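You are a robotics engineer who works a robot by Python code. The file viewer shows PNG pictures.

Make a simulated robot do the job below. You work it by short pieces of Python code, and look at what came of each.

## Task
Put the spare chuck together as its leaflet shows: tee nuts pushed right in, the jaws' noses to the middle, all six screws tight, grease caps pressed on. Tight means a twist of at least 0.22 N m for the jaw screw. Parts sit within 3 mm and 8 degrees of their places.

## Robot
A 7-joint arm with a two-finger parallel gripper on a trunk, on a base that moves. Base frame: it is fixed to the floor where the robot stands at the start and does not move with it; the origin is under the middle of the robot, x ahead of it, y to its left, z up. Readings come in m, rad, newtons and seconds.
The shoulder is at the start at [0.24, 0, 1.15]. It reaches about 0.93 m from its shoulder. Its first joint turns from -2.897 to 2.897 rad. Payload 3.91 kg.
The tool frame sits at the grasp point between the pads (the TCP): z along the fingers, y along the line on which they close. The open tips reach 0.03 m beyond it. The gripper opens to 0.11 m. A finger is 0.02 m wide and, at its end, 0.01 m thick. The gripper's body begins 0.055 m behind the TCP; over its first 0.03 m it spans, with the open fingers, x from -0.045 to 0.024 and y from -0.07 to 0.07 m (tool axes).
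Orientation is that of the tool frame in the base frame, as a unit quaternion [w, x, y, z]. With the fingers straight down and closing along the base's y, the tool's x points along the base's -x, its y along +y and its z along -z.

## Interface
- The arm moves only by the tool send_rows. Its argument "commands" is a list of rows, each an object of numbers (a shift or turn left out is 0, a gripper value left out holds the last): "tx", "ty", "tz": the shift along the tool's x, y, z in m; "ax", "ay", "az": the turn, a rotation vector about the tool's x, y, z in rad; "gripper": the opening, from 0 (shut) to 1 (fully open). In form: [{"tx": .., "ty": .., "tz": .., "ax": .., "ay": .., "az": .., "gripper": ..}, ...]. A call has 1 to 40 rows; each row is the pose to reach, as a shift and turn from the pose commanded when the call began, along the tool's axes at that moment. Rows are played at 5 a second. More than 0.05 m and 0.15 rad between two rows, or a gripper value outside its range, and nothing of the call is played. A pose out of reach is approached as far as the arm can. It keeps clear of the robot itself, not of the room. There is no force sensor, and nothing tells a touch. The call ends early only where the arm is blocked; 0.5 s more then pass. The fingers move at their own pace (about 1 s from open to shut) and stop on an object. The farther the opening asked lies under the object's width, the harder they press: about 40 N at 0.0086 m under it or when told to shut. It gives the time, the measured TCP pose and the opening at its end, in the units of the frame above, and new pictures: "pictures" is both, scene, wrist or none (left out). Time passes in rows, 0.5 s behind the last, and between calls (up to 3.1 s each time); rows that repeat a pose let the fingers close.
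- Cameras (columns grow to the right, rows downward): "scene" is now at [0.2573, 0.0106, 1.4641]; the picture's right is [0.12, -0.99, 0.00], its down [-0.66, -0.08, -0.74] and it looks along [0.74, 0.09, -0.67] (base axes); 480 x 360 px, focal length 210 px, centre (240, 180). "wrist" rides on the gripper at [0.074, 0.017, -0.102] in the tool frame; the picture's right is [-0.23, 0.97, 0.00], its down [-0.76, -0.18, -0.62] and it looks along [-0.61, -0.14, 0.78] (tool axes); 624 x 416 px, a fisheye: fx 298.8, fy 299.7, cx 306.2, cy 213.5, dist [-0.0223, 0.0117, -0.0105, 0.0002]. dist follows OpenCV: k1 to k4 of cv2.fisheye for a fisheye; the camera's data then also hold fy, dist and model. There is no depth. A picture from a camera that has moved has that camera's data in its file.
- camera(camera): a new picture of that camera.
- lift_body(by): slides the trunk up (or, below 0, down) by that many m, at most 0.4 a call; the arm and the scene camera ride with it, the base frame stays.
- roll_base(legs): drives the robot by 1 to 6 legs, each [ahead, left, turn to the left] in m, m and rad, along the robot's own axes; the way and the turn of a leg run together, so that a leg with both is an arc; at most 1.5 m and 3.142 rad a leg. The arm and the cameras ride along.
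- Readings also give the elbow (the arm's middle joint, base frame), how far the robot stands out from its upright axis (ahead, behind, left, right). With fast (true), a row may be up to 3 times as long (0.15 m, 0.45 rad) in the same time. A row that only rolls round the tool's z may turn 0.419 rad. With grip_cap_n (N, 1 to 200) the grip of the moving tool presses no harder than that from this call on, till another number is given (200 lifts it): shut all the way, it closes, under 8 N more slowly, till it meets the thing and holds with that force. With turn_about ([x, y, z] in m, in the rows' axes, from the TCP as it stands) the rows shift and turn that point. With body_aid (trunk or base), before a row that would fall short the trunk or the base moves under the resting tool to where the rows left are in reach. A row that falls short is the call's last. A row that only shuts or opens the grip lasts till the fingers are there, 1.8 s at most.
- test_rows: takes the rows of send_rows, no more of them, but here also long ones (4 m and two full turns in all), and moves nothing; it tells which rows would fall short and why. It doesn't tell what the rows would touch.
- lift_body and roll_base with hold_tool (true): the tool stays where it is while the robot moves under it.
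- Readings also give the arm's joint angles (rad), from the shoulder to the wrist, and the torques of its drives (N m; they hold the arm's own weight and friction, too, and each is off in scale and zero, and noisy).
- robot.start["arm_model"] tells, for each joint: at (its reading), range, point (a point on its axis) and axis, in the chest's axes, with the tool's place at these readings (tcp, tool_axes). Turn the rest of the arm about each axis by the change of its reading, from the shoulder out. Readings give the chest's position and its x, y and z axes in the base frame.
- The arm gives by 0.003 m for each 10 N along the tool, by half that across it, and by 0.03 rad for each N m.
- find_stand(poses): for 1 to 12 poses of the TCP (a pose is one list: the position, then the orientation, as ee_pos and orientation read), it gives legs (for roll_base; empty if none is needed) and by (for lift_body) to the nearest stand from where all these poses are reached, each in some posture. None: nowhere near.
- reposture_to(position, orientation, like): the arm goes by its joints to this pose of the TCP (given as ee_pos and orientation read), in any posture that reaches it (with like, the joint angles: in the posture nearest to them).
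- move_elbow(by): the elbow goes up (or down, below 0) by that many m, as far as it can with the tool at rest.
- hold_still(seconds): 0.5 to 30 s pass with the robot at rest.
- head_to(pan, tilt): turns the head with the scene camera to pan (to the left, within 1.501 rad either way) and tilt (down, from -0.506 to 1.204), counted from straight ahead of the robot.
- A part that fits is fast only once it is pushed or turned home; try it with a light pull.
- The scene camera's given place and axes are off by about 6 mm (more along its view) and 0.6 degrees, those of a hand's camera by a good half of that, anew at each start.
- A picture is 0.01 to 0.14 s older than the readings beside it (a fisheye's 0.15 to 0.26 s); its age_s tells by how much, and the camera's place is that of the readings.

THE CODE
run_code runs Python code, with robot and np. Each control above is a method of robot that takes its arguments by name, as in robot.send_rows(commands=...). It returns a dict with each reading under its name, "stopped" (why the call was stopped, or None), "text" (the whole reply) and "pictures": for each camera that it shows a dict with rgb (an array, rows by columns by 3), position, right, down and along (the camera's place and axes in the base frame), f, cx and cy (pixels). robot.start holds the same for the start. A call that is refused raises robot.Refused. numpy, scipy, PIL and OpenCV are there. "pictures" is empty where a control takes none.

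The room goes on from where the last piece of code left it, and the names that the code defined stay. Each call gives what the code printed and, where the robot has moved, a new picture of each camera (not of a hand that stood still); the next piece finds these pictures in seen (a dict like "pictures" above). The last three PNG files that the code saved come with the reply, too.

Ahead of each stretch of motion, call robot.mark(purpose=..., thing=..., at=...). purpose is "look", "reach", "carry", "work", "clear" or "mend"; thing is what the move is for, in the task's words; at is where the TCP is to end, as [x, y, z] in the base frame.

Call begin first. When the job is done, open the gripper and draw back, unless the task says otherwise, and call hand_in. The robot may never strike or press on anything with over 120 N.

Request:
begin()

```text
The code runs in /workdir/runs/start0.
time: 0.0
ee_pos: [0.3341, 0.4065, 1.1407]
orientation: [0.0, -0.001, 1.0, 0.0]
grip_width: 0.1099
joint angles: [-0.401, 1.628, -1.075, 1.957, 1.829, -2.002, 2.429]
joint torques: [0.68, 17.07, 9.36, -1.93, -0.19, 0.0, 0.03]
elbow: [0.5555, 0.1695, 1.1874]
trunk travel left (down, up): [-0.665, 0.018]
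robot x, y, heading: [-0.0028, 0.0001, 0.001]
stands out: [0.63, 0.34, 0.476, 0.34]
chest position: [0.1402, 0.0001, 1.1492]
chest axes: [[1.0, 0.0, 0.0], [0.0, 1.0, 0.0], [0.0, 0.0, 1.0]]
head pan, tilt: [0.12, 0.735]
at 0 s; pictures: scene, wrist
```

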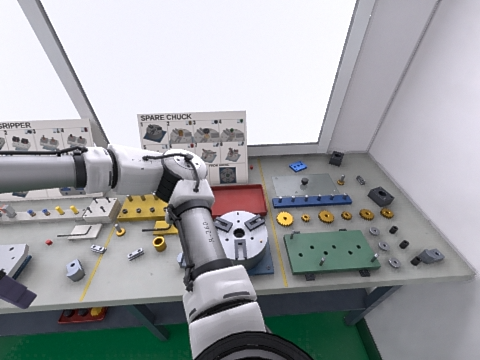

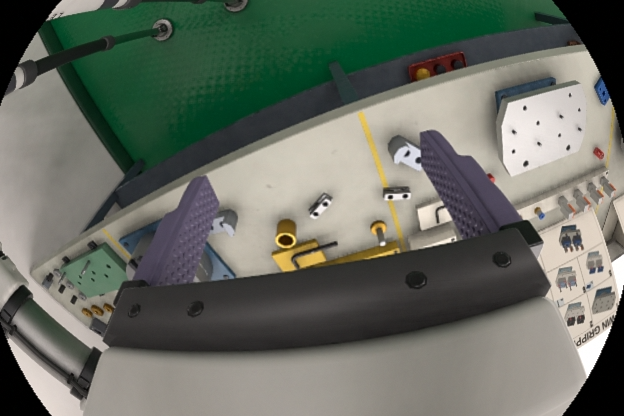

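```python
import cv2, pprint
from PIL import Image
print(robot.start.keys())
for k,v in robot.start.items():
    if k not in('pictures',): print(k, v)
for c,p in robot.start['pictures'].items():
    print(c,{k:(v if k!='rgb' else v.shape) for k,v in p.items()})
def save(img,name,s=3,box=None):
    if box is not None: img=img[box[1]:box[3],box[0]:box[2]]
    Image.fromarray(cv2.resize(img,None,fx=s,fy=s,interpolation=cv2.INTER_CUBIC)).save(name)
save(robot.start['pictures']['scene']['rgb'],'s.png',3)
save(robot.start['pictures']['wrist']['rgb'],'w.png',2)
```

```text
dict_keys(['stopped', 'text', 'time', 'ee_pos', 'orientation', 'grip_width', 'joint angles', 'joint torques', 'elbow', 'trunk travel left (down, up)', 'robot x, y, heading', 'stands out', 'chest position', 'chest axes', 'head pan, tilt', 'pictures', 'arm_model'])
stopped None
text time: 0.0
ee_pos: [0.3341, 0.4065, 1.1407]
orientation: [0.0, -0.001, 1.0, 0.0]
grip_width: 0.1099
joint angles: [-0.401, 1.628, -1.075, 1.957, 1.829, -2.002, 2.429]
joint torques: [0.68, 17.07, 9.36, -1.93, -0.19, 0.0, 0.03]
elbow: [0.5555, 0.1695, 1.1874]
trunk travel left (down, up): [-0.665, 0.018]
robot x, y, heading: [-0.0028, 0.0001, 0.001]
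stands out: [0.63, 0.34, 0.476, 0.34]
chest position: [0.1402, 0.0001, 1.1492]
chest axes: [[1.0, 0.0, 0.0], [0.0, 1.0, 0.0], [0.0, 0.0, 1.0]]
head pan, tilt: [0.12, 0.735]
time 0.0
ee_pos [0.3341, 0.4065, 1.1407]
orientation [0.0, -0.001, 1.0, 0.0]
grip_width 0.1099
joint angles [-0.401, 1.628, -1.075, 1.957, 1.829, -2.002, 2.429]
joint torques [0.68, 17.07, 9.36, -1.93, -0.19, 0.0, 0.03]
elbow [0.5555, 0.1695, 1.1874]
trunk travel left (down, up) [-0.665, 0.018]
robot x, y, heading [-0.0028, 0.0001, 0.001]
stands out [0.63, 0.34, 0.476, 0.34]
chest position [0.1402, 0.0001, 1.1492]
chest axes [[1.0, 0.0, 0.0], [0.0, 1.0, 0.0], [0.0, 0.0, 1.0]]
head pan, tilt [0.12, 0.735]
arm_model {'at': [-0.40195, 1.62822, -1.07495, 1.95669, 1.82893, -2.00242, 2.4302], 'range': [[-2.86234, 2.86234], [-1.15192, 2.16421], [-2.56563, 2.56563], [0.03491, 2.56563], [-2.86234, 2.86234], [-2.00713, 2.00713], [-3.00197, 3.00197]], 'point': [[0.1, 0.0, 0.1], [0.1, 0.0, 0.0], [0.1992, 0.0422, 0.0062], [0.4177, 0.1688, 0.0374], [0.3636, 0.2605, 0.0938], [0.1953, 0.4057, 0.1962], [0.1953, 0.4057, 0.1262]], 'axis': [[0.0, 0.0, -1.0], [0.3912, -0.9203, 0.0], [0.9188, 0.3905, 0.0573], [0.1397, -0.4576, 0.8781], [-0.6878, 0.5931, 0.4185], [0.6531, 0.7573, 0.0001], [0.0, 0.0001, -1.0]], 'slides': [False, False, False, False, False, False, False], 'tcp': [0.1953, 0.4057, -0.0088], 'tool_axes': [[-1.0, 0.0002, 0.0], [0.0002, 1.0, 0.0001], [0.0, 0.0001, -1.0]]}
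scene {'position': array([0.2573, 0.0106, 1.4641]), 'right': array([ 0.1207, -0.9927,  0.    ]), 'down': array([-0.6649, -0.0809, -0.7425]), 'along': array([ 0.7371,  0.0896, -0.6698]), 'f': 209.8, 'cx': 240.0, 'cy': 180.0, 'age_s': 0.033, 'rgb': (360, 480, 3)}
wrist {'position': array([0.2624, 0.4224, 1.241 ]), 'right': array([2.284e-01, 9.736e-01, 1.000e-04]), 'down': array([ 0.761 , -0.1786,  0.6237]), 'along': array([ 0.6073, -0.1423, -0.7817]), 'f': 298.8, 'cx': 306.2, 'cy': 213.5, 'fy': 299.7, 'dist': array([-0.0223,  0.0117, -0.0105,  0.0002]), 'model': 'fisheye', 'age_s': 0.222, 'rgb': (416, 624, 3)}
at 0 s; pictures: s.png, w.png
```

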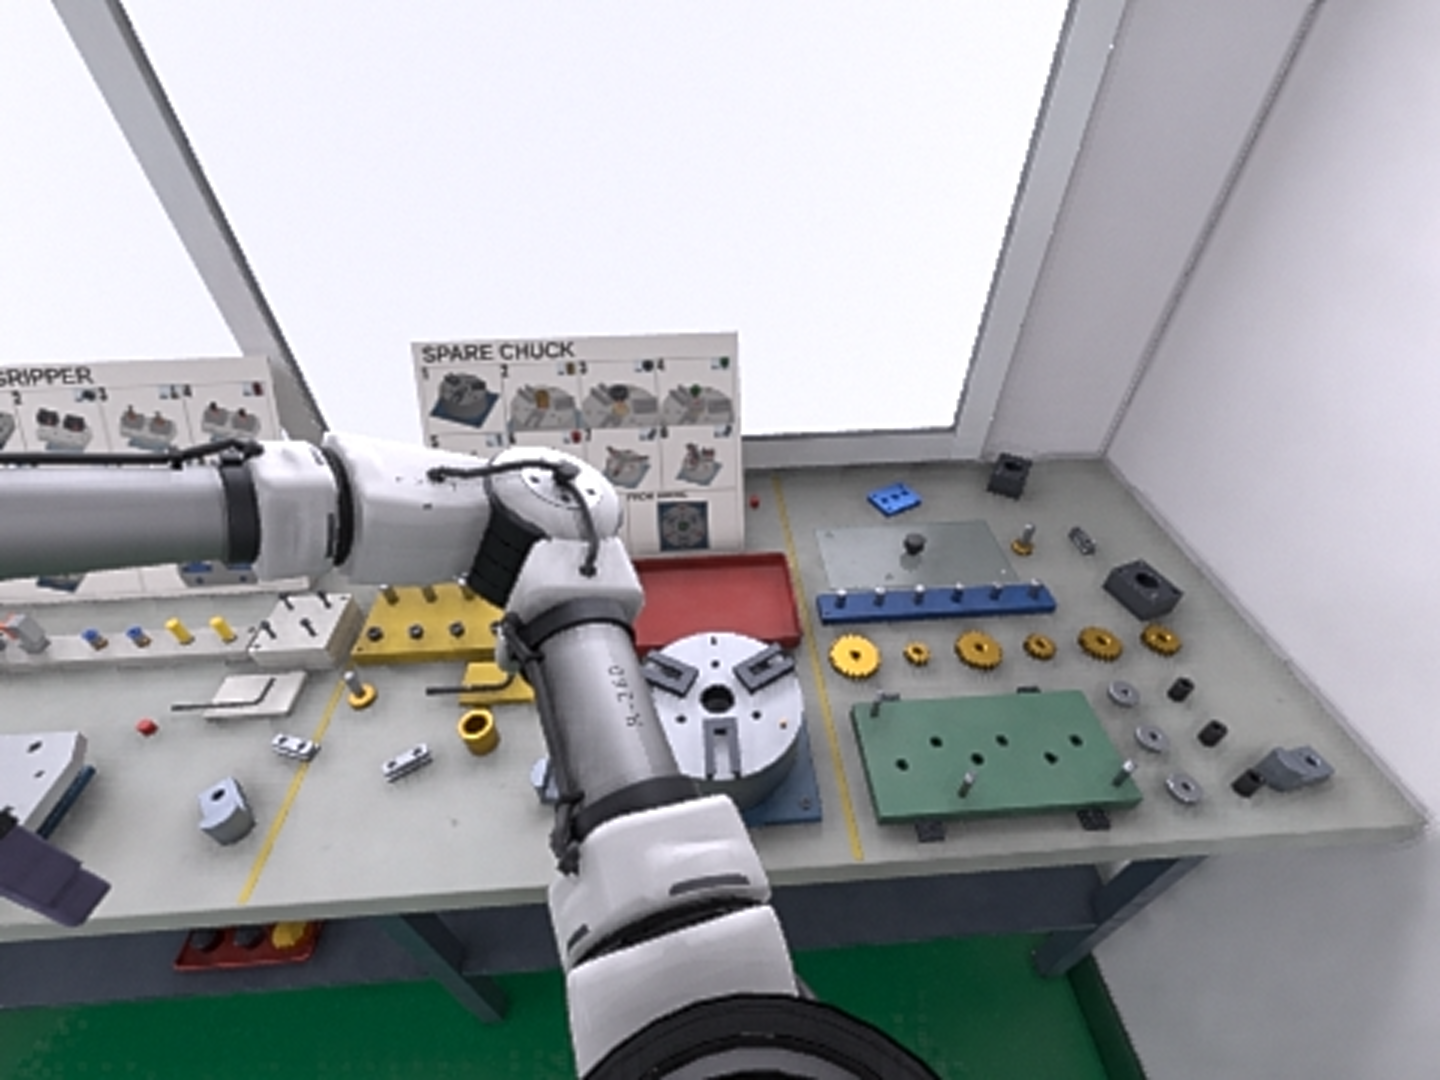

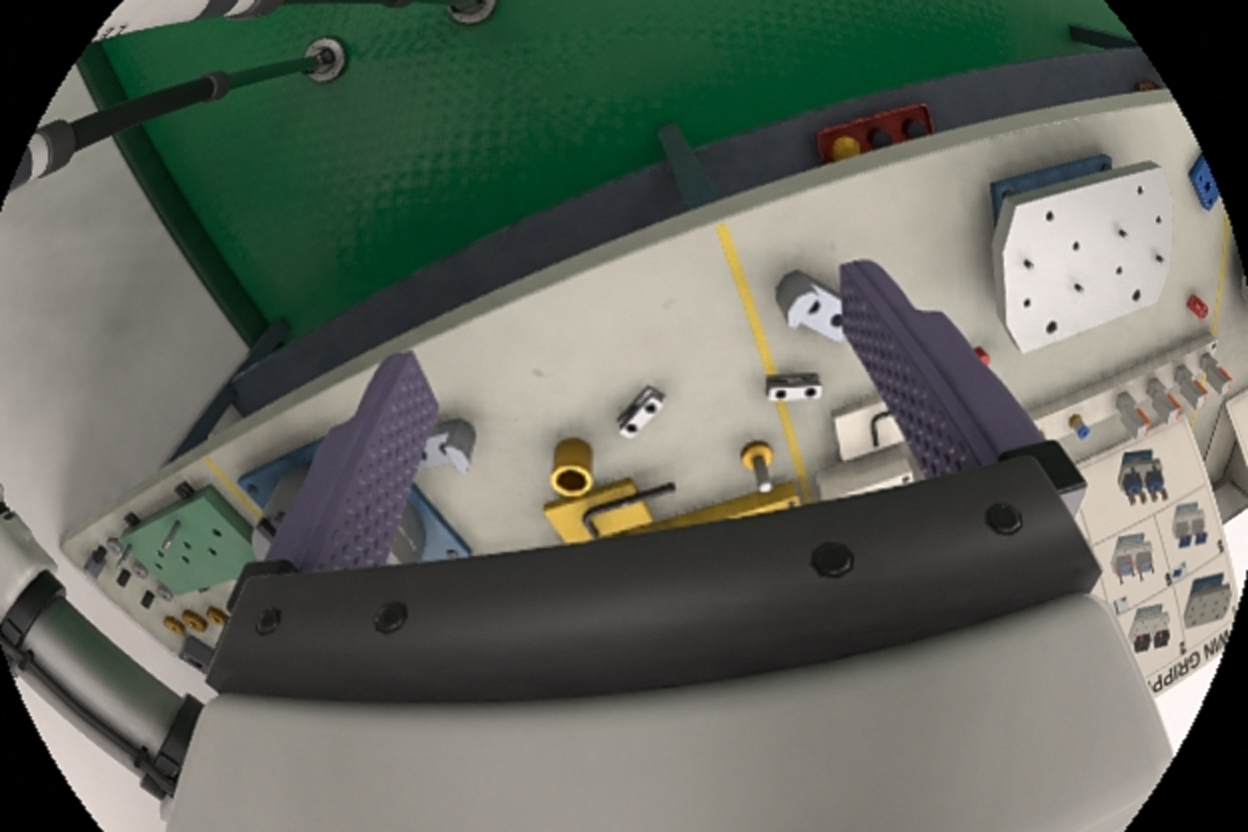

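```python
from scipy.spatial.transform import Rotation as Rot
np.set_printoptions(precision=4,suppress=True,linewidth=160)
def camR(p): return np.array([p['right'],p['down'],p['along']]).T
def ray(p,u,v):
    if p.get('model')=='fisheye':
        x=(u-p['cx'])/p['f']; y=(v-p['cy'])/p['fy']; td=np.hypot(x,y); k=p['dist']; t=td
        for _ in range(20):
            t=t-(t*(1+k[0]*t**2+k[1]*t**4+k[2]*t**6+k[3]*t**8)-td)/(1+3*k[0]*t**2+5*k[1]*t**4+7*k[2]*t**6+9*k[3]*t**8)
        d=np.array([np.sin(t)*x/max(td,1e-9),np.sin(t)*y/max(td,1e-9),np.cos(t)])
    else:
        d=np.array([(u-p['cx'])/p['f'],(v-p['cy'])/p['f'],1.]); d/=np.linalg.norm(d)
    d=camR(p)@d
    return np.array(p['position']),d/np.linalg.norm(d)
def proj(p,X):
    X=np.asarray(X,float); c=(X-np.array(p['position']))@camR(p)
    if p.get('model')=='fisheye':
        r=np.hypot(c[...,0],c[...,1]); t=np.arctan2(r,c[...,2]); k=p['dist']
        td=t*(1+k[0]*t**2+k[1]*t**4+k[2]*t**6+k[3]*t**8)
        return np.stack([p['cx']+p['f']*td*c[...,0]/np.maximum(r,1e-12),p['cy']+p['fy']*td*c[...,1]/np.maximum(r,1e-12)],-1)
    return np.stack([p['cx']+p['f']*c[...,0]/c[...,2],p['cy']+p['f']*c[...,1]/c[...,2]],-1)
def onz(p,u,v,z):
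    o,d=ray(p,u,v); return o+d*(z-o[2])/d[2]
def tri(obs):
    A=np.zeros((3,3));b=np.zeros(3);rs=[]
    for p,u,v in obs:
        o,d=ray(p,u,v);M=np.eye(3)-np.outer(d,d);A+=M;b+=M@o;rs.append((o,M))
    X=np.linalg.solve(A,b)
    return X,[round(float(np.linalg.norm(M@(X-o))),4) for o,M in rs]
S0=robot.start['pictures']['scene'];W0=robot.start['pictures']['wrist']
print(tri([(S0,477/3,722/3),(W0,571/2,479/2)]))
print(tri([(S0,407/3,762/3),(W0,641/2,412/2)]))
print(tri([(S0,296/3,745/3),(W0,794/2,388/2)]))
print(tri([(S0,245/3,903/3),(W0,722/2,226/2)]))
print(tri([(S0,454/3,822/3),(W0,540/2,373/2)]))
save(S0['rgb'],'s.png',8,(120,100,280,200))
save(S0['rgb'],'s2.png',6,(260,130,480,300))
```

```text
(array([0.5892, 0.3095, 0.8776]), [0.0014, 0.0014])
(array([0.5514, 0.3771, 0.8517]), [0.003, 0.003])
(array([0.5549, 0.5041, 0.8526]), [0.003, 0.003])
(array([0.4118, 0.4654, 0.8367]), [0.0045, 0.0045])
(array([0.5015, 0.3055, 0.8422]), [0.0032, 0.0032])
at 0 s; pictures: s.png, s2.png
```

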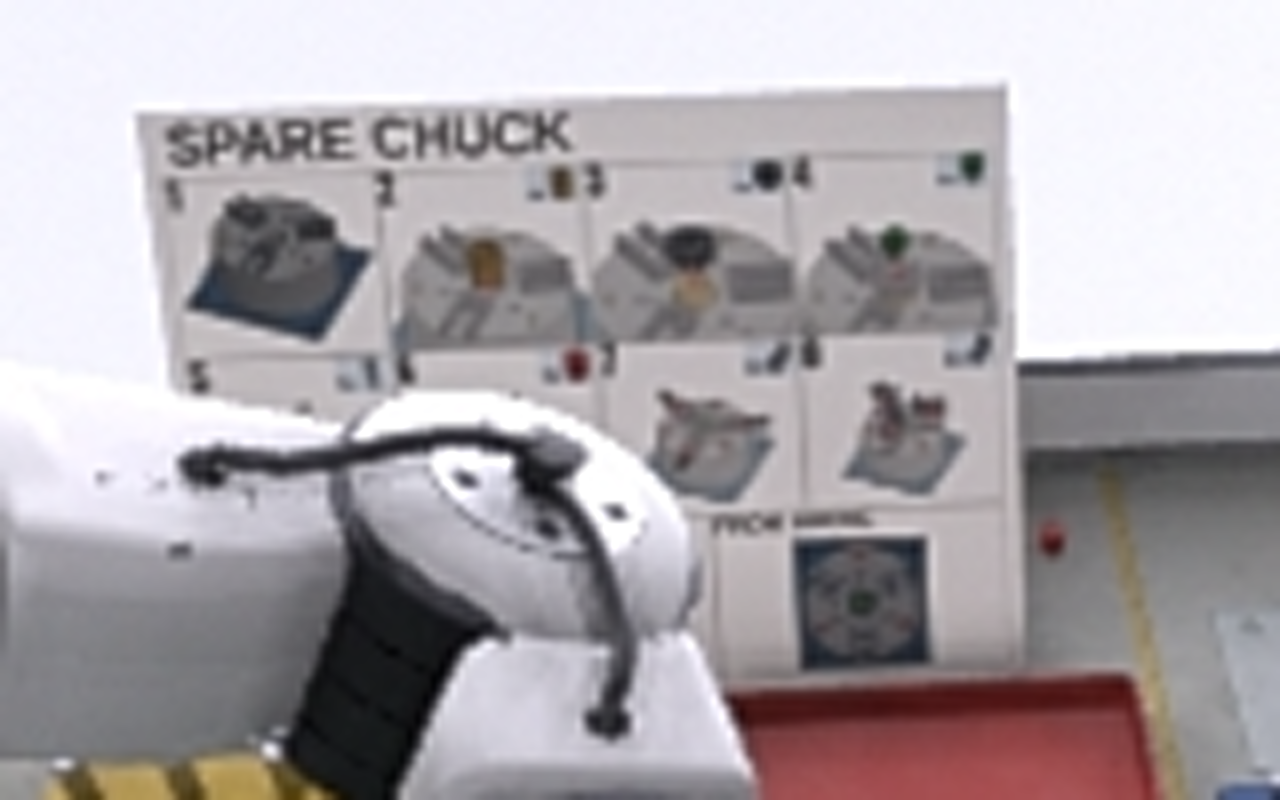

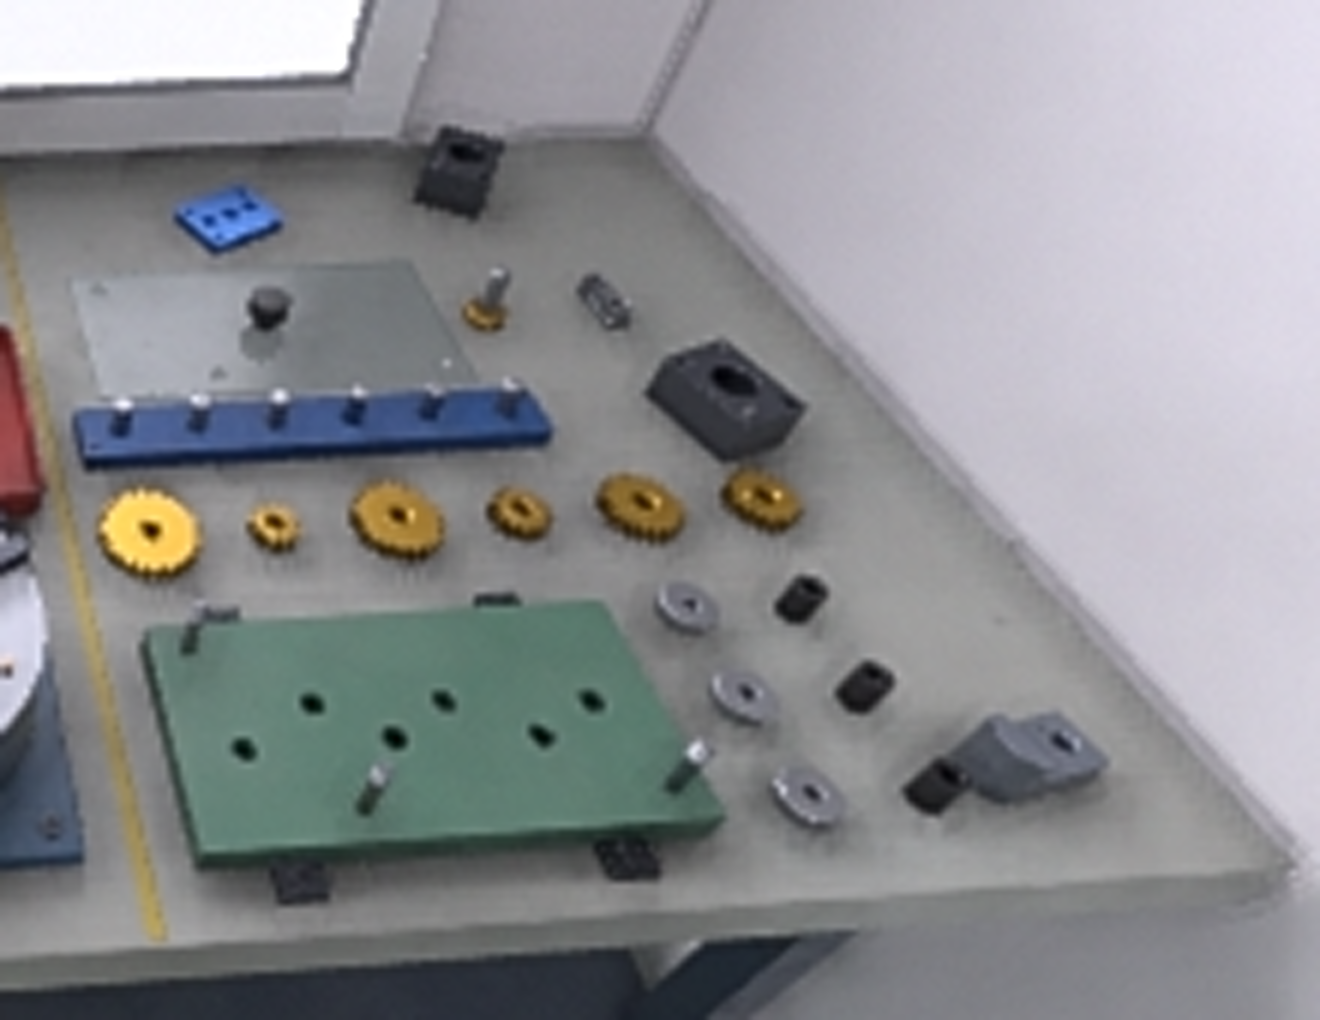

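```python
Z=0.84
pts={'leaf_bl_r':(744,552,Z),'chuck c':(717,698,Z+.08),'plate nr':(822,820,Z+.01),'tray fr':(785,555,Z+.02),'tray nr':(800,640,Z+.02),'jawL':(225,810,Z+.02),'jawM':(545,780,Z+.02),'jawR':(1295,768,Z+.02),
'teeR':(1081,541,Z+.01),'stopR':(1024,547,Z),'stopL':(361,697,Z),'capR':(755,503,Z),'capL':(146,727,Z),'edge l':(0,925,Z),'edge r':(1425,822,Z),'far corner':(1105,458,Z),'yellow':(350,660,Z),'key':(470,690,Z+.02)}
for k,(u,v,z) in pts.items(): print(k,onz(S0,u/3,v/3,z))
o,d=ray(S0,737/3,333/3); print(o,d)
for x in (0.9,0.95,1.0,1.05): print(o+d*(x-o[0])/d[0])
o,d=ray(S0,412/3,343/3)
for x in (0.9,0.95,1.0,1.05): print(o+d*(x-o[0])/d[0])
save(S0['rgb'],'s.png',7,(0,170,200,340))
```

```text
leaf_bl_r [0.9225 0.0564 0.84  ]
chuck c [0.6193 0.0576 0.92  ]
plate nr [ 0.5403 -0.0553  0.85  ]
tray fr [ 0.902  -0.0024  0.86  ]
tray nr [ 0.7533 -0.0273  0.86  ]
jawL [0.4755 0.5214 0.86  ]
jawM [0.5426 0.2228 0.86  ]
jawR [ 0.6476 -0.5342  0.86  ]
teeR [ 0.9943 -0.4286  0.85  ]
stopR [ 0.9826 -0.3491  0.84  ]
stopL [0.624  0.4746 0.84  ]
capR [1.0376 0.0496 0.84  ]
capL [0.5583 0.6911 0.84  ]
edge l [0.3641 0.6634 0.84  ]
edge r [ 0.6149 -0.6484  0.84  ]
far corner [ 1.2348 -0.5416  0.84  ]
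yellow [0.6722 0.5165 0.84  ]
key [0.6359 0.3421 0.86  ]
[0.2573 0.0106 1.4641] [ 0.9107  0.0849 -0.4042]
[0.9    0.0705 1.1789]
[0.95   0.0752 1.1567]
[1.     0.0798 1.1345]
[1.05   0.0845 1.1123]
[0.9    0.4463 1.1469]
[0.95   0.4802 1.1222]
[1.     0.5141 1.0975]
[1.05   0.548  1.0728]
at 0 s; pictures: s.png
```

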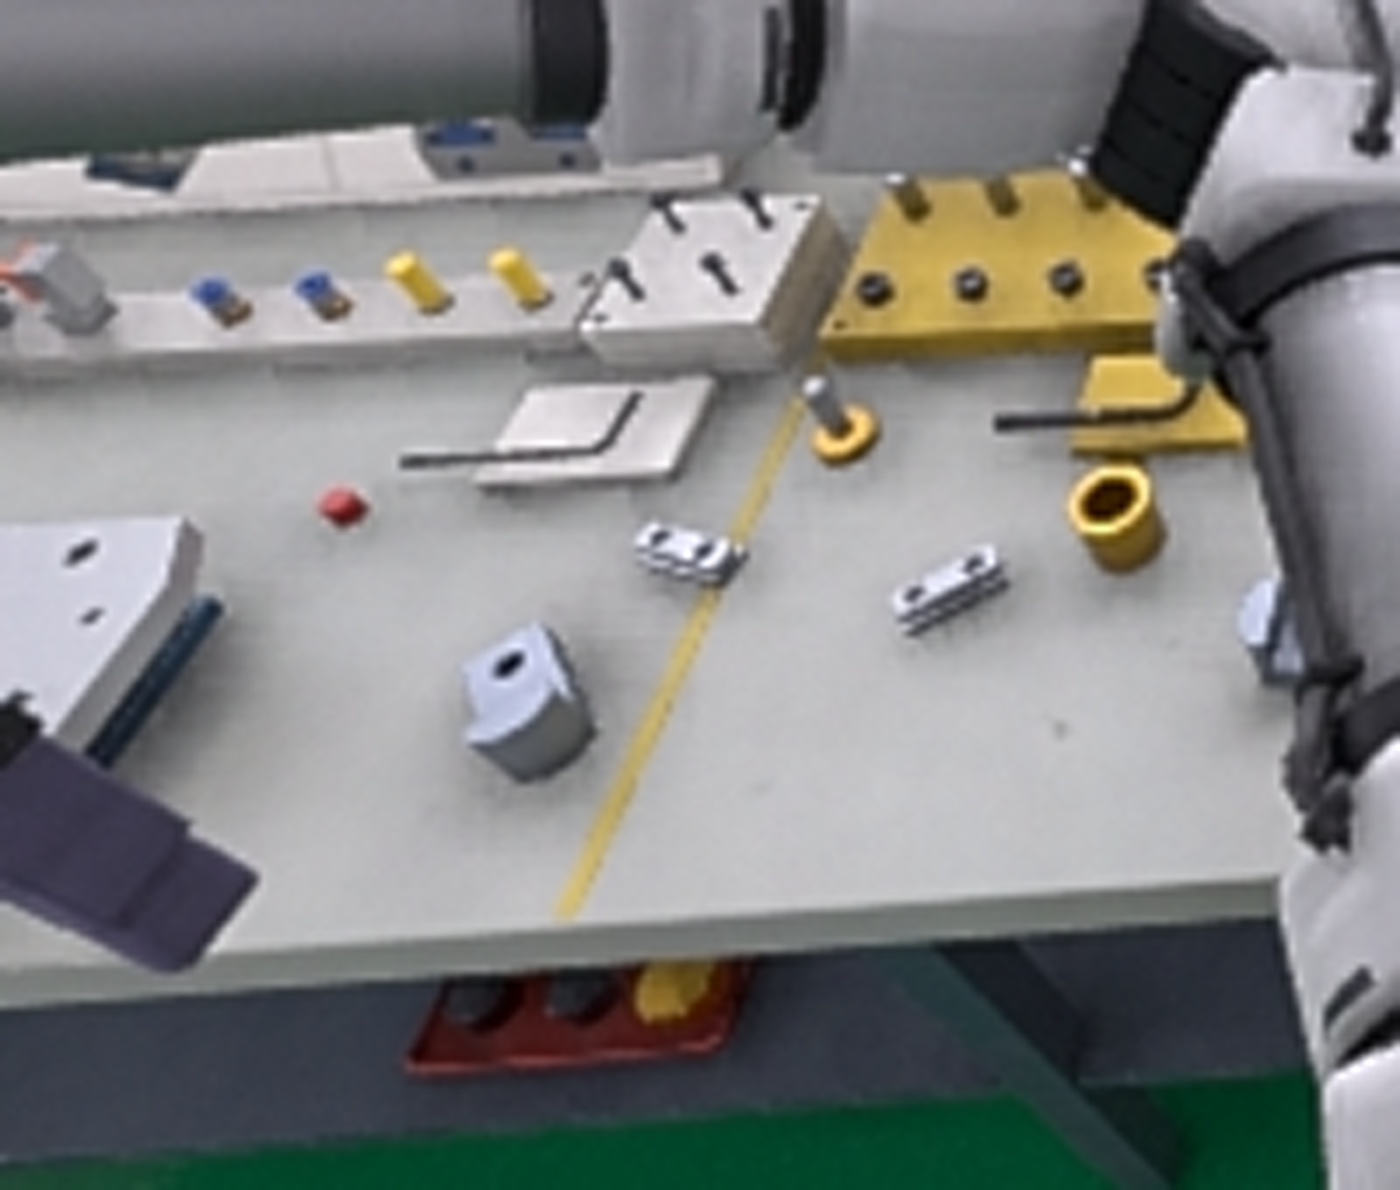

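```python
def q2R(q): return Rot.from_quat([q[1],q[2],q[3],q[0]]).as_matrix()
def R2q(R):
    q=Rot.from_matrix(R).as_quat(); return [float(q[3]),float(q[0]),float(q[1]),float(q[2])]
def Rz(a): return Rot.from_euler('z',a,degrees=True).as_matrix()
def Ry(a): return Rot.from_euler('y',a,degrees=True).as_matrix()
def Rx(a): return Rot.from_euler('x',a,degrees=True).as_matrix()
RD=np.diag([-1.,1,-1])
def down(yaw=0,tilt=0,roll=0):
    # yaw: heading of the tool's -x (the way the camera looks); tilt>0 swings the fingers toward that heading
    return Rz(yaw)@Ry(-tilt)@Rx(roll)@RD
AM=robot.start['arm_model']
q0=np.array(AM['at']);QR=np.array(AM['range']);AP=np.array(AM['point']);AX=np.array(AM['axis']);AX/=np.linalg.norm(AX,axis=1)[:,None]
def fk(q,full=False):
    R=np.eye(3);t=np.zeros(3);ps=[];axs=[]
    for i in range(7):
        ps.append(R@AP[i]+t);axs.append(R@AX[i])
        Ri=Rot.from_rotvec(AX[i]*(q[i]-q0[i])).as_matrix()
        t=t+R@(AP[i]-Ri@AP[i]);R=R@Ri
    p=R@np.array(AM['tcp'])+t;Rt=R@np.array(AM['tool_axes']).T
    return (p,Rt,np.array(ps),np.array(axs)) if full else (p,Rt)
p,Rt,ps,axs=fk(np.zeros(7),True);print(p,Rt,ps,axs,sep='\n')
class St: pass
G=St();G.last=robot.start;G.p=np.array(robot.start['ee_pos']);G.R=q2R(robot.start['orientation']);G.g=1.0
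G.pics=[]
def path(wps,v=0.04,w=0.12,p0=None,R0=None,g0=None,ease=True,blend=0.0):
    """wps: list of (pos,R,grip) ; returns list of (pos,R,grip) rows"""
    P=[G.p if p0 is None else p0];Rs=[G.R if R0 is None else R0];gs=[G.g if g0 is None else g0];vs=[]
    for wp in wps:
        P.append(P[-1] if wp[0] is None else np.array(wp[0],float));Rs.append(Rs[-1] if len(wp)<2 or wp[1] is None else wp[1]);gs.append(gs[-1] if len(wp)<3 or wp[2] is None else wp[2])
        vs.append(v if len(wp)<4 else wp[3])
    T=[0];rv=[]
    for i in range(len(P)-1):
        r=Rot.from_matrix(Rs[i].T@Rs[i+1]).as_rotvec();rv.append(r)
        T.append(T[-1]+max(np.linalg.norm(P[i+1]-P[i])/vs[i],np.linalg.norm(r)/w,1e-3))
    T=np.array(T)
    def at(t):
        i=int(np.clip(np.searchsorted(T,t,side='right')-1,0,len(rv)-1));s=np.clip((t-T[i])/(T[i+1]-T[i]),0,1)
        return P[i]+s*(P[i+1]-P[i]),Rs[i]@Rot.from_rotvec(rv[i]*s).as_matrix(),gs[i]+s*(gs[i+1]-gs[i])
    n=max(1,int(np.ceil(T[-1]+(1.0 if ease and T[-1]>1.5 else 0))))
    st=np.ones(n)
    if ease and T[-1]>1.5: st[0]=.5;st[-1]=.5
    ts=np.cumsum(st)/st.sum()*T[-1];out=[]
    for t in ts:
        p,R,g=at(t)
        if blend>0:
            b=min(blend,t,T[-1]-t)
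            p=np.mean([at(t+d)[0] for d in np.linspace(-b,b,7)],0)
        out.append((p,R,g))
    return out
def torows(ps,p0=None,R0=None):
    p0=G.p if p0 is None else p0;R0=G.R if R0 is None else R0;rows=[]
    for p,R,g in ps:
        t=R0.T@(p-p0);a=Rot.from_matrix(R0.T@R).as_rotvec()
        r=dict(tx=float(t[0]),ty=float(t[1]),tz=float(t[2]),ax=float(a[0]),ay=float(a[1]),az=float(a[2]))
        if g is not None: r['gripper']=float(np.clip(g,0,1))
        rows.append(r)
    return rows
def test(ps):
    if len(ps)>40: ps=ps[::2]+[ps[-1]]
    r=robot.test_rows(commands=torows(ps));print(r['text']);return r
def status(r=None):
    r=r or G.last;e=np.array(r['ee_pos']);Rm=q2R(r['orientation'])
    print('t',r['time'],'pos',e,'err mm',np.round((e-G.p)*1e3,1),'rot err deg',np.round(np.degrees(Rot.from_matrix(Rm@G.R.T).as_rotvec()),2),'w',r['grip_width'],'stop',r['stopped'])
    print('  q',r['joint angles'],'tq',r['joint torques'],'chest z',r['chest position'][2])
def play(ps,quiet=False,**kw):
    for i in range(0,len(ps),40):
        c=ps[i:i+40];r=robot.send_rows(commands=torows(c),**kw);G.last=r
        G.p,G.R=c[-1][0].copy(),c[-1][1].copy()
        if c[-1][2] is not None:G.g=c[-1][2]
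        if r['stopped']:
            print('STOPPED',r['text']);status(r);G.p=np.array(r['ee_pos']);G.R=q2R(r['orientation']);return r
    if not quiet: status(r)
    return r
def shot(cam='wrist'):
    r=robot.camera(camera=cam);p=r['pictures'][cam];L=r if 'ee_pos' in r else G.last
    p['ee']=np.array(L['ee_pos']);p['R']=q2R(L['orientation']);p['w']=L['grip_width'];p['cam']=cam;p['id']=len(G.pics);G.pics.append(p);return p
W0['ee']=np.array(robot.start['ee_pos']);W0['R']=q2R(robot.start['orientation'])
CAMT=W0['R'].T@(W0['position']-W0['ee']);CAMR=W0['R'].T@camR(W0);print(CAMT,CAMR)
def simcam(p,R):
    c=dict(W0);Rc=R@CAMR;c.update(position=p+R@CAMT,right=Rc[:,0],down=Rc[:,1],along=Rc[:,2]);return c
LEAF=np.array([[0.9225,0.056,0.84],[0.843,0.468,0.84],[0.92,0.47,1.135],[1.0,0.08,1.135]])
for yaw,tilt,pos in [(11,55,(0.74,0.23,1.1)),(11,65,(0.74,0.23,1.1)),(11,60,(0.72,0.23,1.12))]:
    print(yaw,tilt,proj(simcam(np.array(pos),down(yaw,tilt)),LEAF).round())
ps=path([((0.74,0.23,1.1),down(11,60))]);test(ps)
```

```text
[ 0.0999 -0.0001 -0.9249]
[[-1.     -0.0001 -0.0002]
 [-0.0001  1.     -0.0001]
 [ 0.0002 -0.0001 -1.    ]]
[[ 0.1     0.      0.1   ]
 [ 0.1     0.      0.    ]
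 [ 0.1     0.     -0.108 ]
 [ 0.1353  0.     -0.36  ]
 [ 0.1     0.     -0.4752]
 [ 0.0999 -0.0001 -0.7199]
 [ 0.0999 -0.0001 -0.7899]]
[[ 0.      0.     -1.    ]
 [-0.     -1.      0.    ]
 [-0.0001 -0.0001 -1.    ]
 [-0.     -1.      0.0001]
 [-0.0001 -0.0001 -1.    ]
 [ 0.     -1.      0.0001]
 [-0.0002 -0.0001 -1.    ]]
[ 0.0717  0.016  -0.1003] [[-0.2303 -0.7606 -0.607 ]
 [ 0.9731 -0.1801 -0.1435]
 [-0.0001 -0.6237  0.7817]]
11 55 [[130.  33.]
 [454. -42.]
 [494. 194.]
 [191. 249.]]
11 65 [[110.   7.]
 [455. -76.]
 [488. 163.]
 [186. 220.]]
11 60 [[127.  15.]
 [442. -61.]
 [479. 163.]
 [190. 218.]]
every row is in reach
at 0 s; pictures: scene, wrist
```

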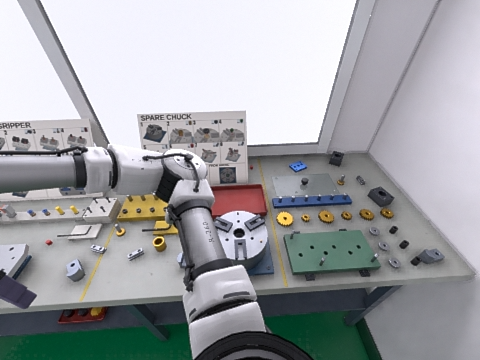

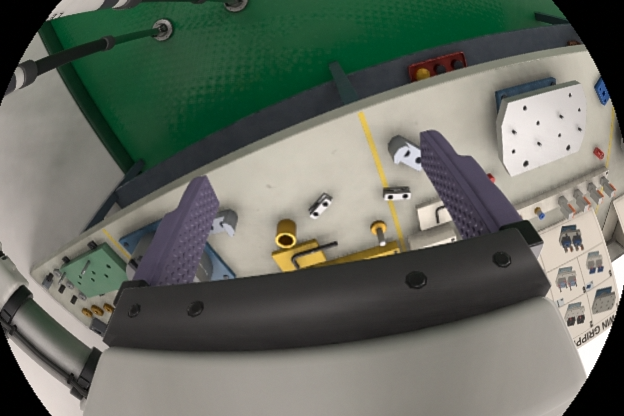

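```python
robot.mark(purpose='look',thing='leaflet of the spare chuck',at=[0.76,0.24,1.09])
play(path([((0.56,0.31,1.11),down(8,18))]))
a=shot();b=shot('scene')
save(a['rgb'],'w.png',2.5,(0,0,624,300));save(b['rgb'],'s.png',3)
print(a['id'],b['id'])
```

```text
t 2.1 pos [0.5603 0.3119 1.11  ] err mm [0.3 1.9 0. ] rot err deg [-0.22  0.23 -0.14] w 0.1099 stop None
  q [0.216, 1.808, -1.278, 2.07, 1.613, -1.765, 1.723] tq [1.31, 16.04, 10.02, -2.78, -0.59, -0.16, 0.1] chest z 1.1505
0 1
at 2 s; pictures: scene, wrist, w.png, s.png
```

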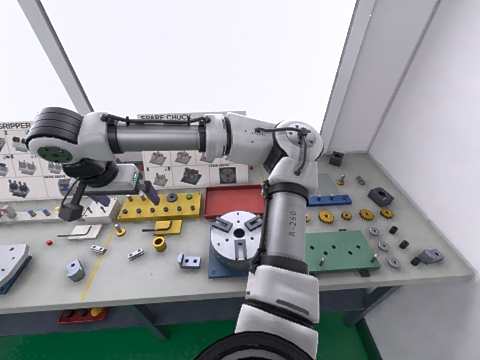

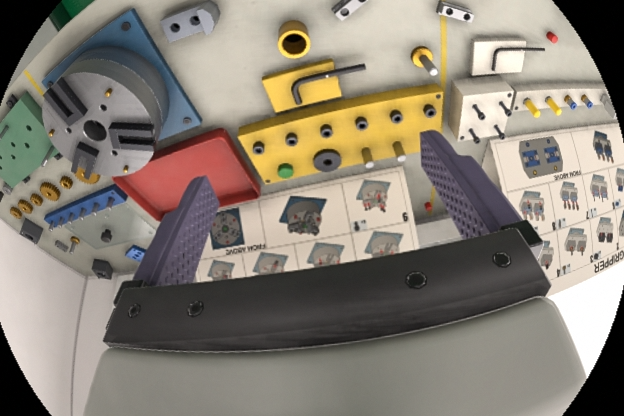

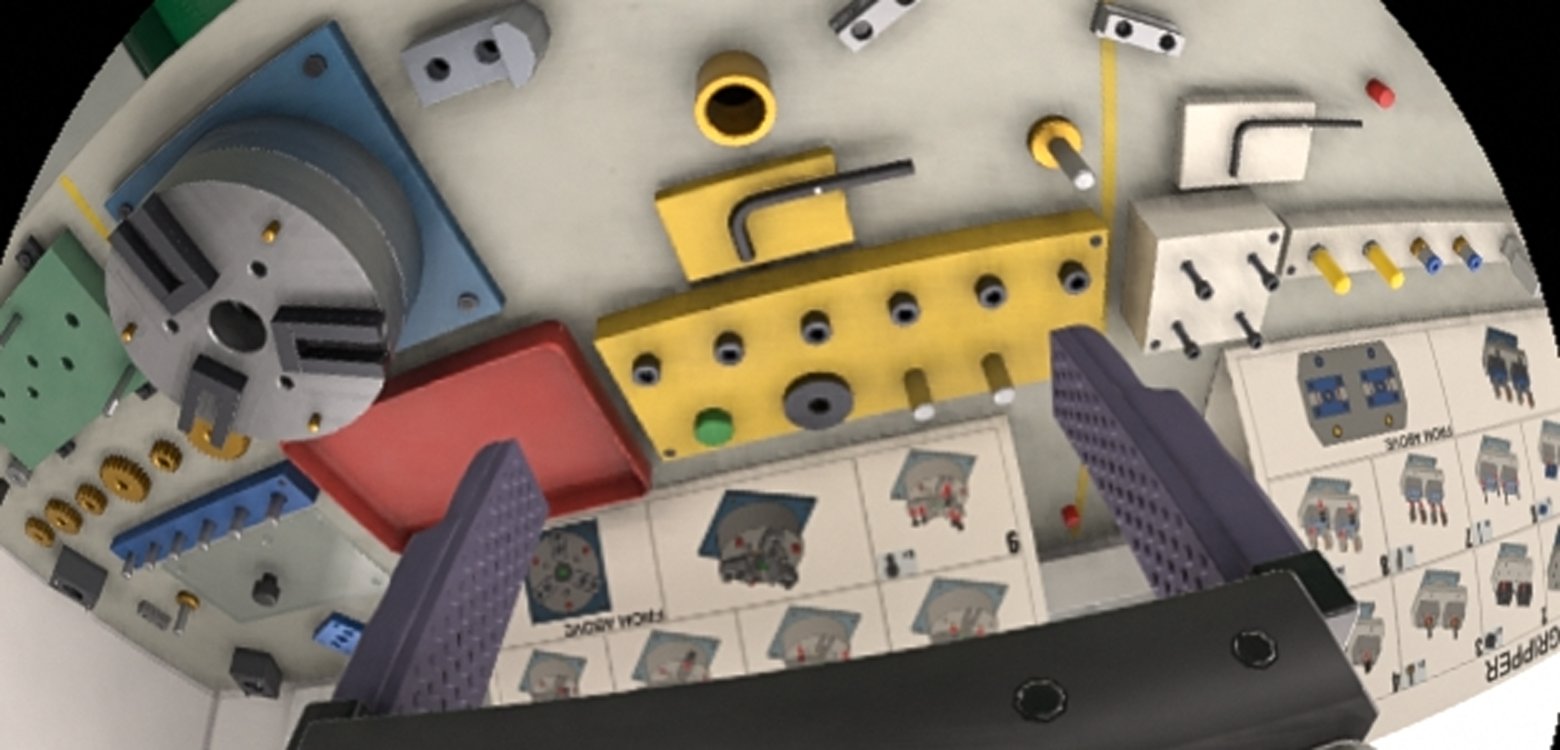

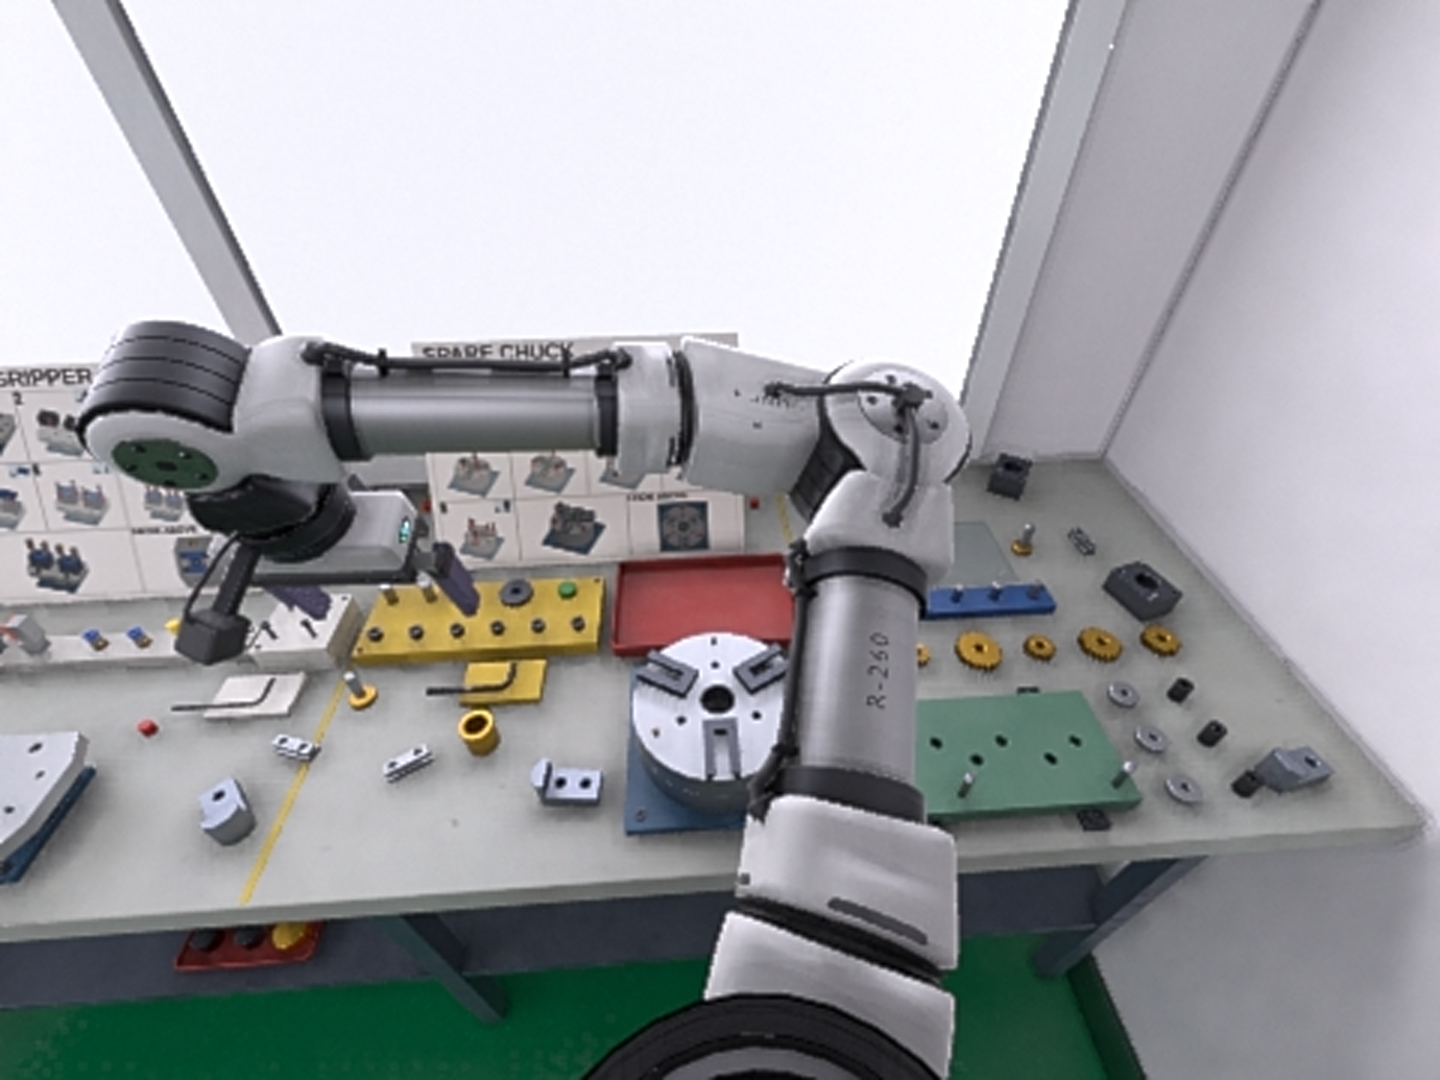

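```python
A0=G.pics[0];S1=G.pics[1]
print(tri([(A0,1005/2.5,420/2.5),(S1,744/3,552/3)]))
for pos,R in [((0.77,0.23,1.08),down(11,48)),((0.77,0.23,1.08),down(11,48)@Rz(-13)),((0.77,0.23,1.08),down(11,48)@Rz(13))]:
    print(proj(simcam(np.array(pos),R),LEAF).round())
```

```text
(array([-0.2864, -0.017 ,  1.903 ]), [0.0534, 0.0534])
[[132.  53.]
 [470. -23.]
 [516. 231.]
 [189. 288.]]
[[139.  15.]
 [487.  17.]
 [479. 264.]
 [148. 266.]]
[[135.  90.]
 [442. -58.]
 [547. 191.]
 [232. 303.]]
at 2 s; pictures: none, as the robot has not moved
```

```python
play(path([((0.77,0.23,1.08),down(11,49)@Rz(-13))]))
a=shot();print(a['id'])
def rect(p,O,U,V,w,h,s):
    # picture of the plane O+U*x+V*y, s px per m
    xs,ys=np.meshgrid(np.arange(int(w*s))/s,np.arange(int(h*s))/s)
    X=np.array(O)+xs[...,None]*np.array(U)+ys[...,None]*np.array(V);uv=proj(p,X).astype(np.float32)
    return cv2.remap(p['rgb'],uv[...,0],uv[...,1],cv2.INTER_CUBIC)
save(a['rgb'][::-1,::-1].copy(),'w.png',4,(110,120,520,416))
```

```text
t 4.0 pos [0.7701 0.2294 1.0787] err mm [ 0.1 -0.6 -1.3] rot err deg [-0.09 -0.18 -0.2 ] w 0.1099 stop None
  q [0.555, 1.765, -1.52, 2.056, 0.918, -1.349, 1.206] tq [0.47, 16.1, 10.61, -2.07, -1.09, 0.02, 0.09] chest z 1.1504
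2
at 4 s; pictures: scene, wrist, w.png
```

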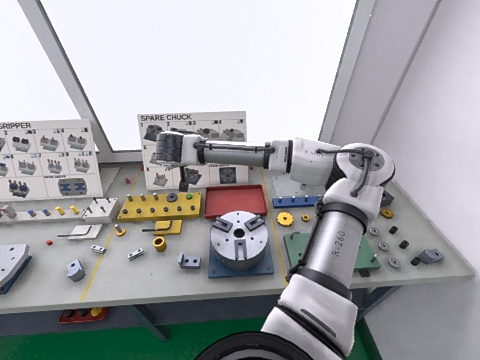

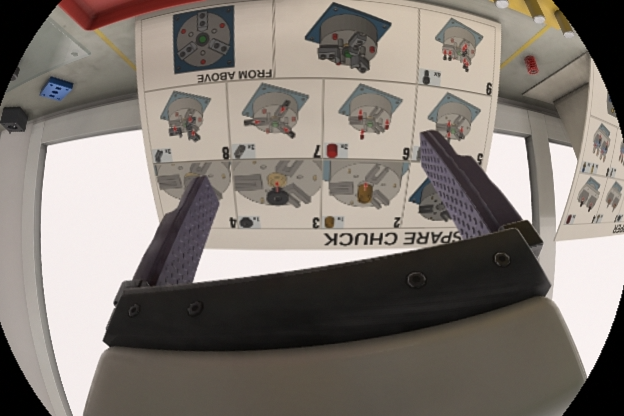

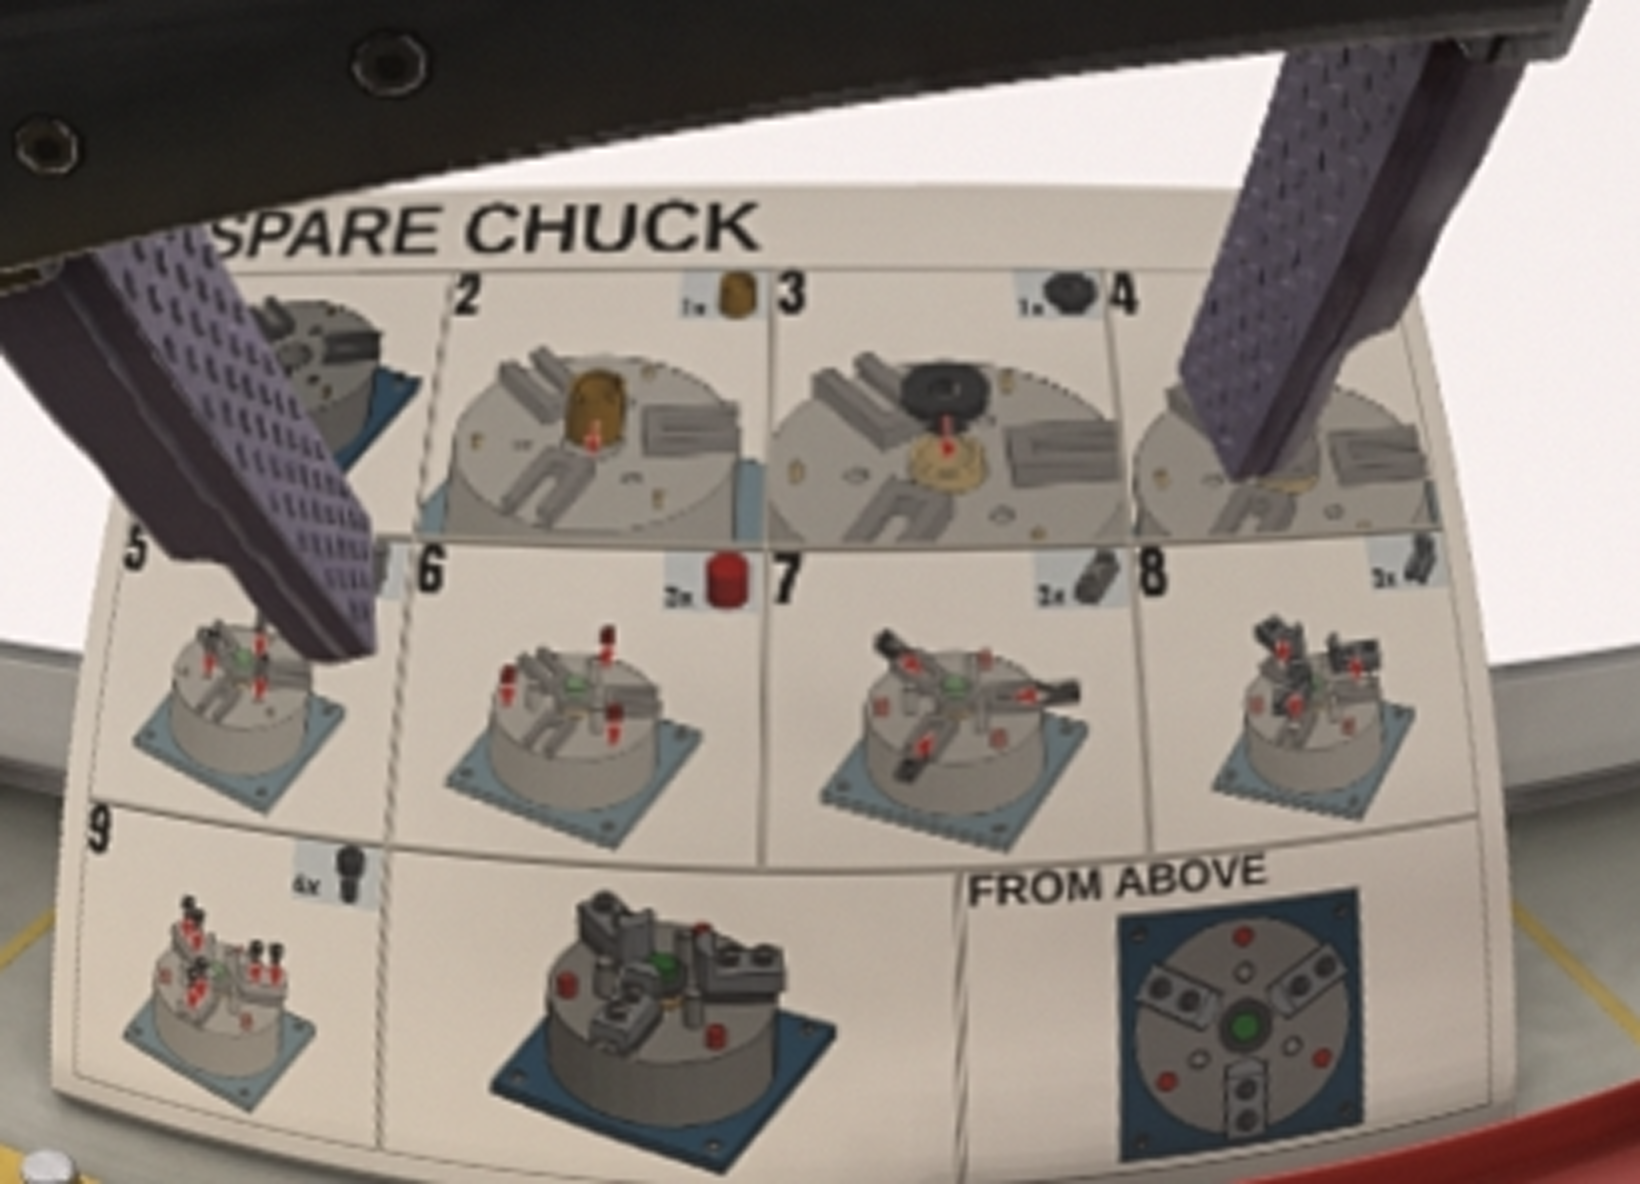

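```python
A2=G.pics[2]
def stack(n,cam='wrist'):
    ps=[robot.camera(camera=cam)['pictures'][cam]['rgb'].astype(np.float32) for _ in range(n)]
    return np.mean(ps,0)
im=stack(6)
def sharp(im,s=1.0,a=1.0,gain=1.0):
    im=im.astype(np.float32);b=cv2.GaussianBlur(im,(0,0),s);return np.clip((im+a*(im-b))*gain,0,255).astype(np.uint8)
f=sharp(im,1.0,0.7,1.25)[::-1,::-1].copy()
save(f,'w1.png',8,(130,240,310,400))
save(f,'w2.png',8,(290,240,490,416))
save(f,'w3.png',8,(200,180,420,260))
```

```text
at 4 s; pictures: w1.png, w2.png, w3.png
```

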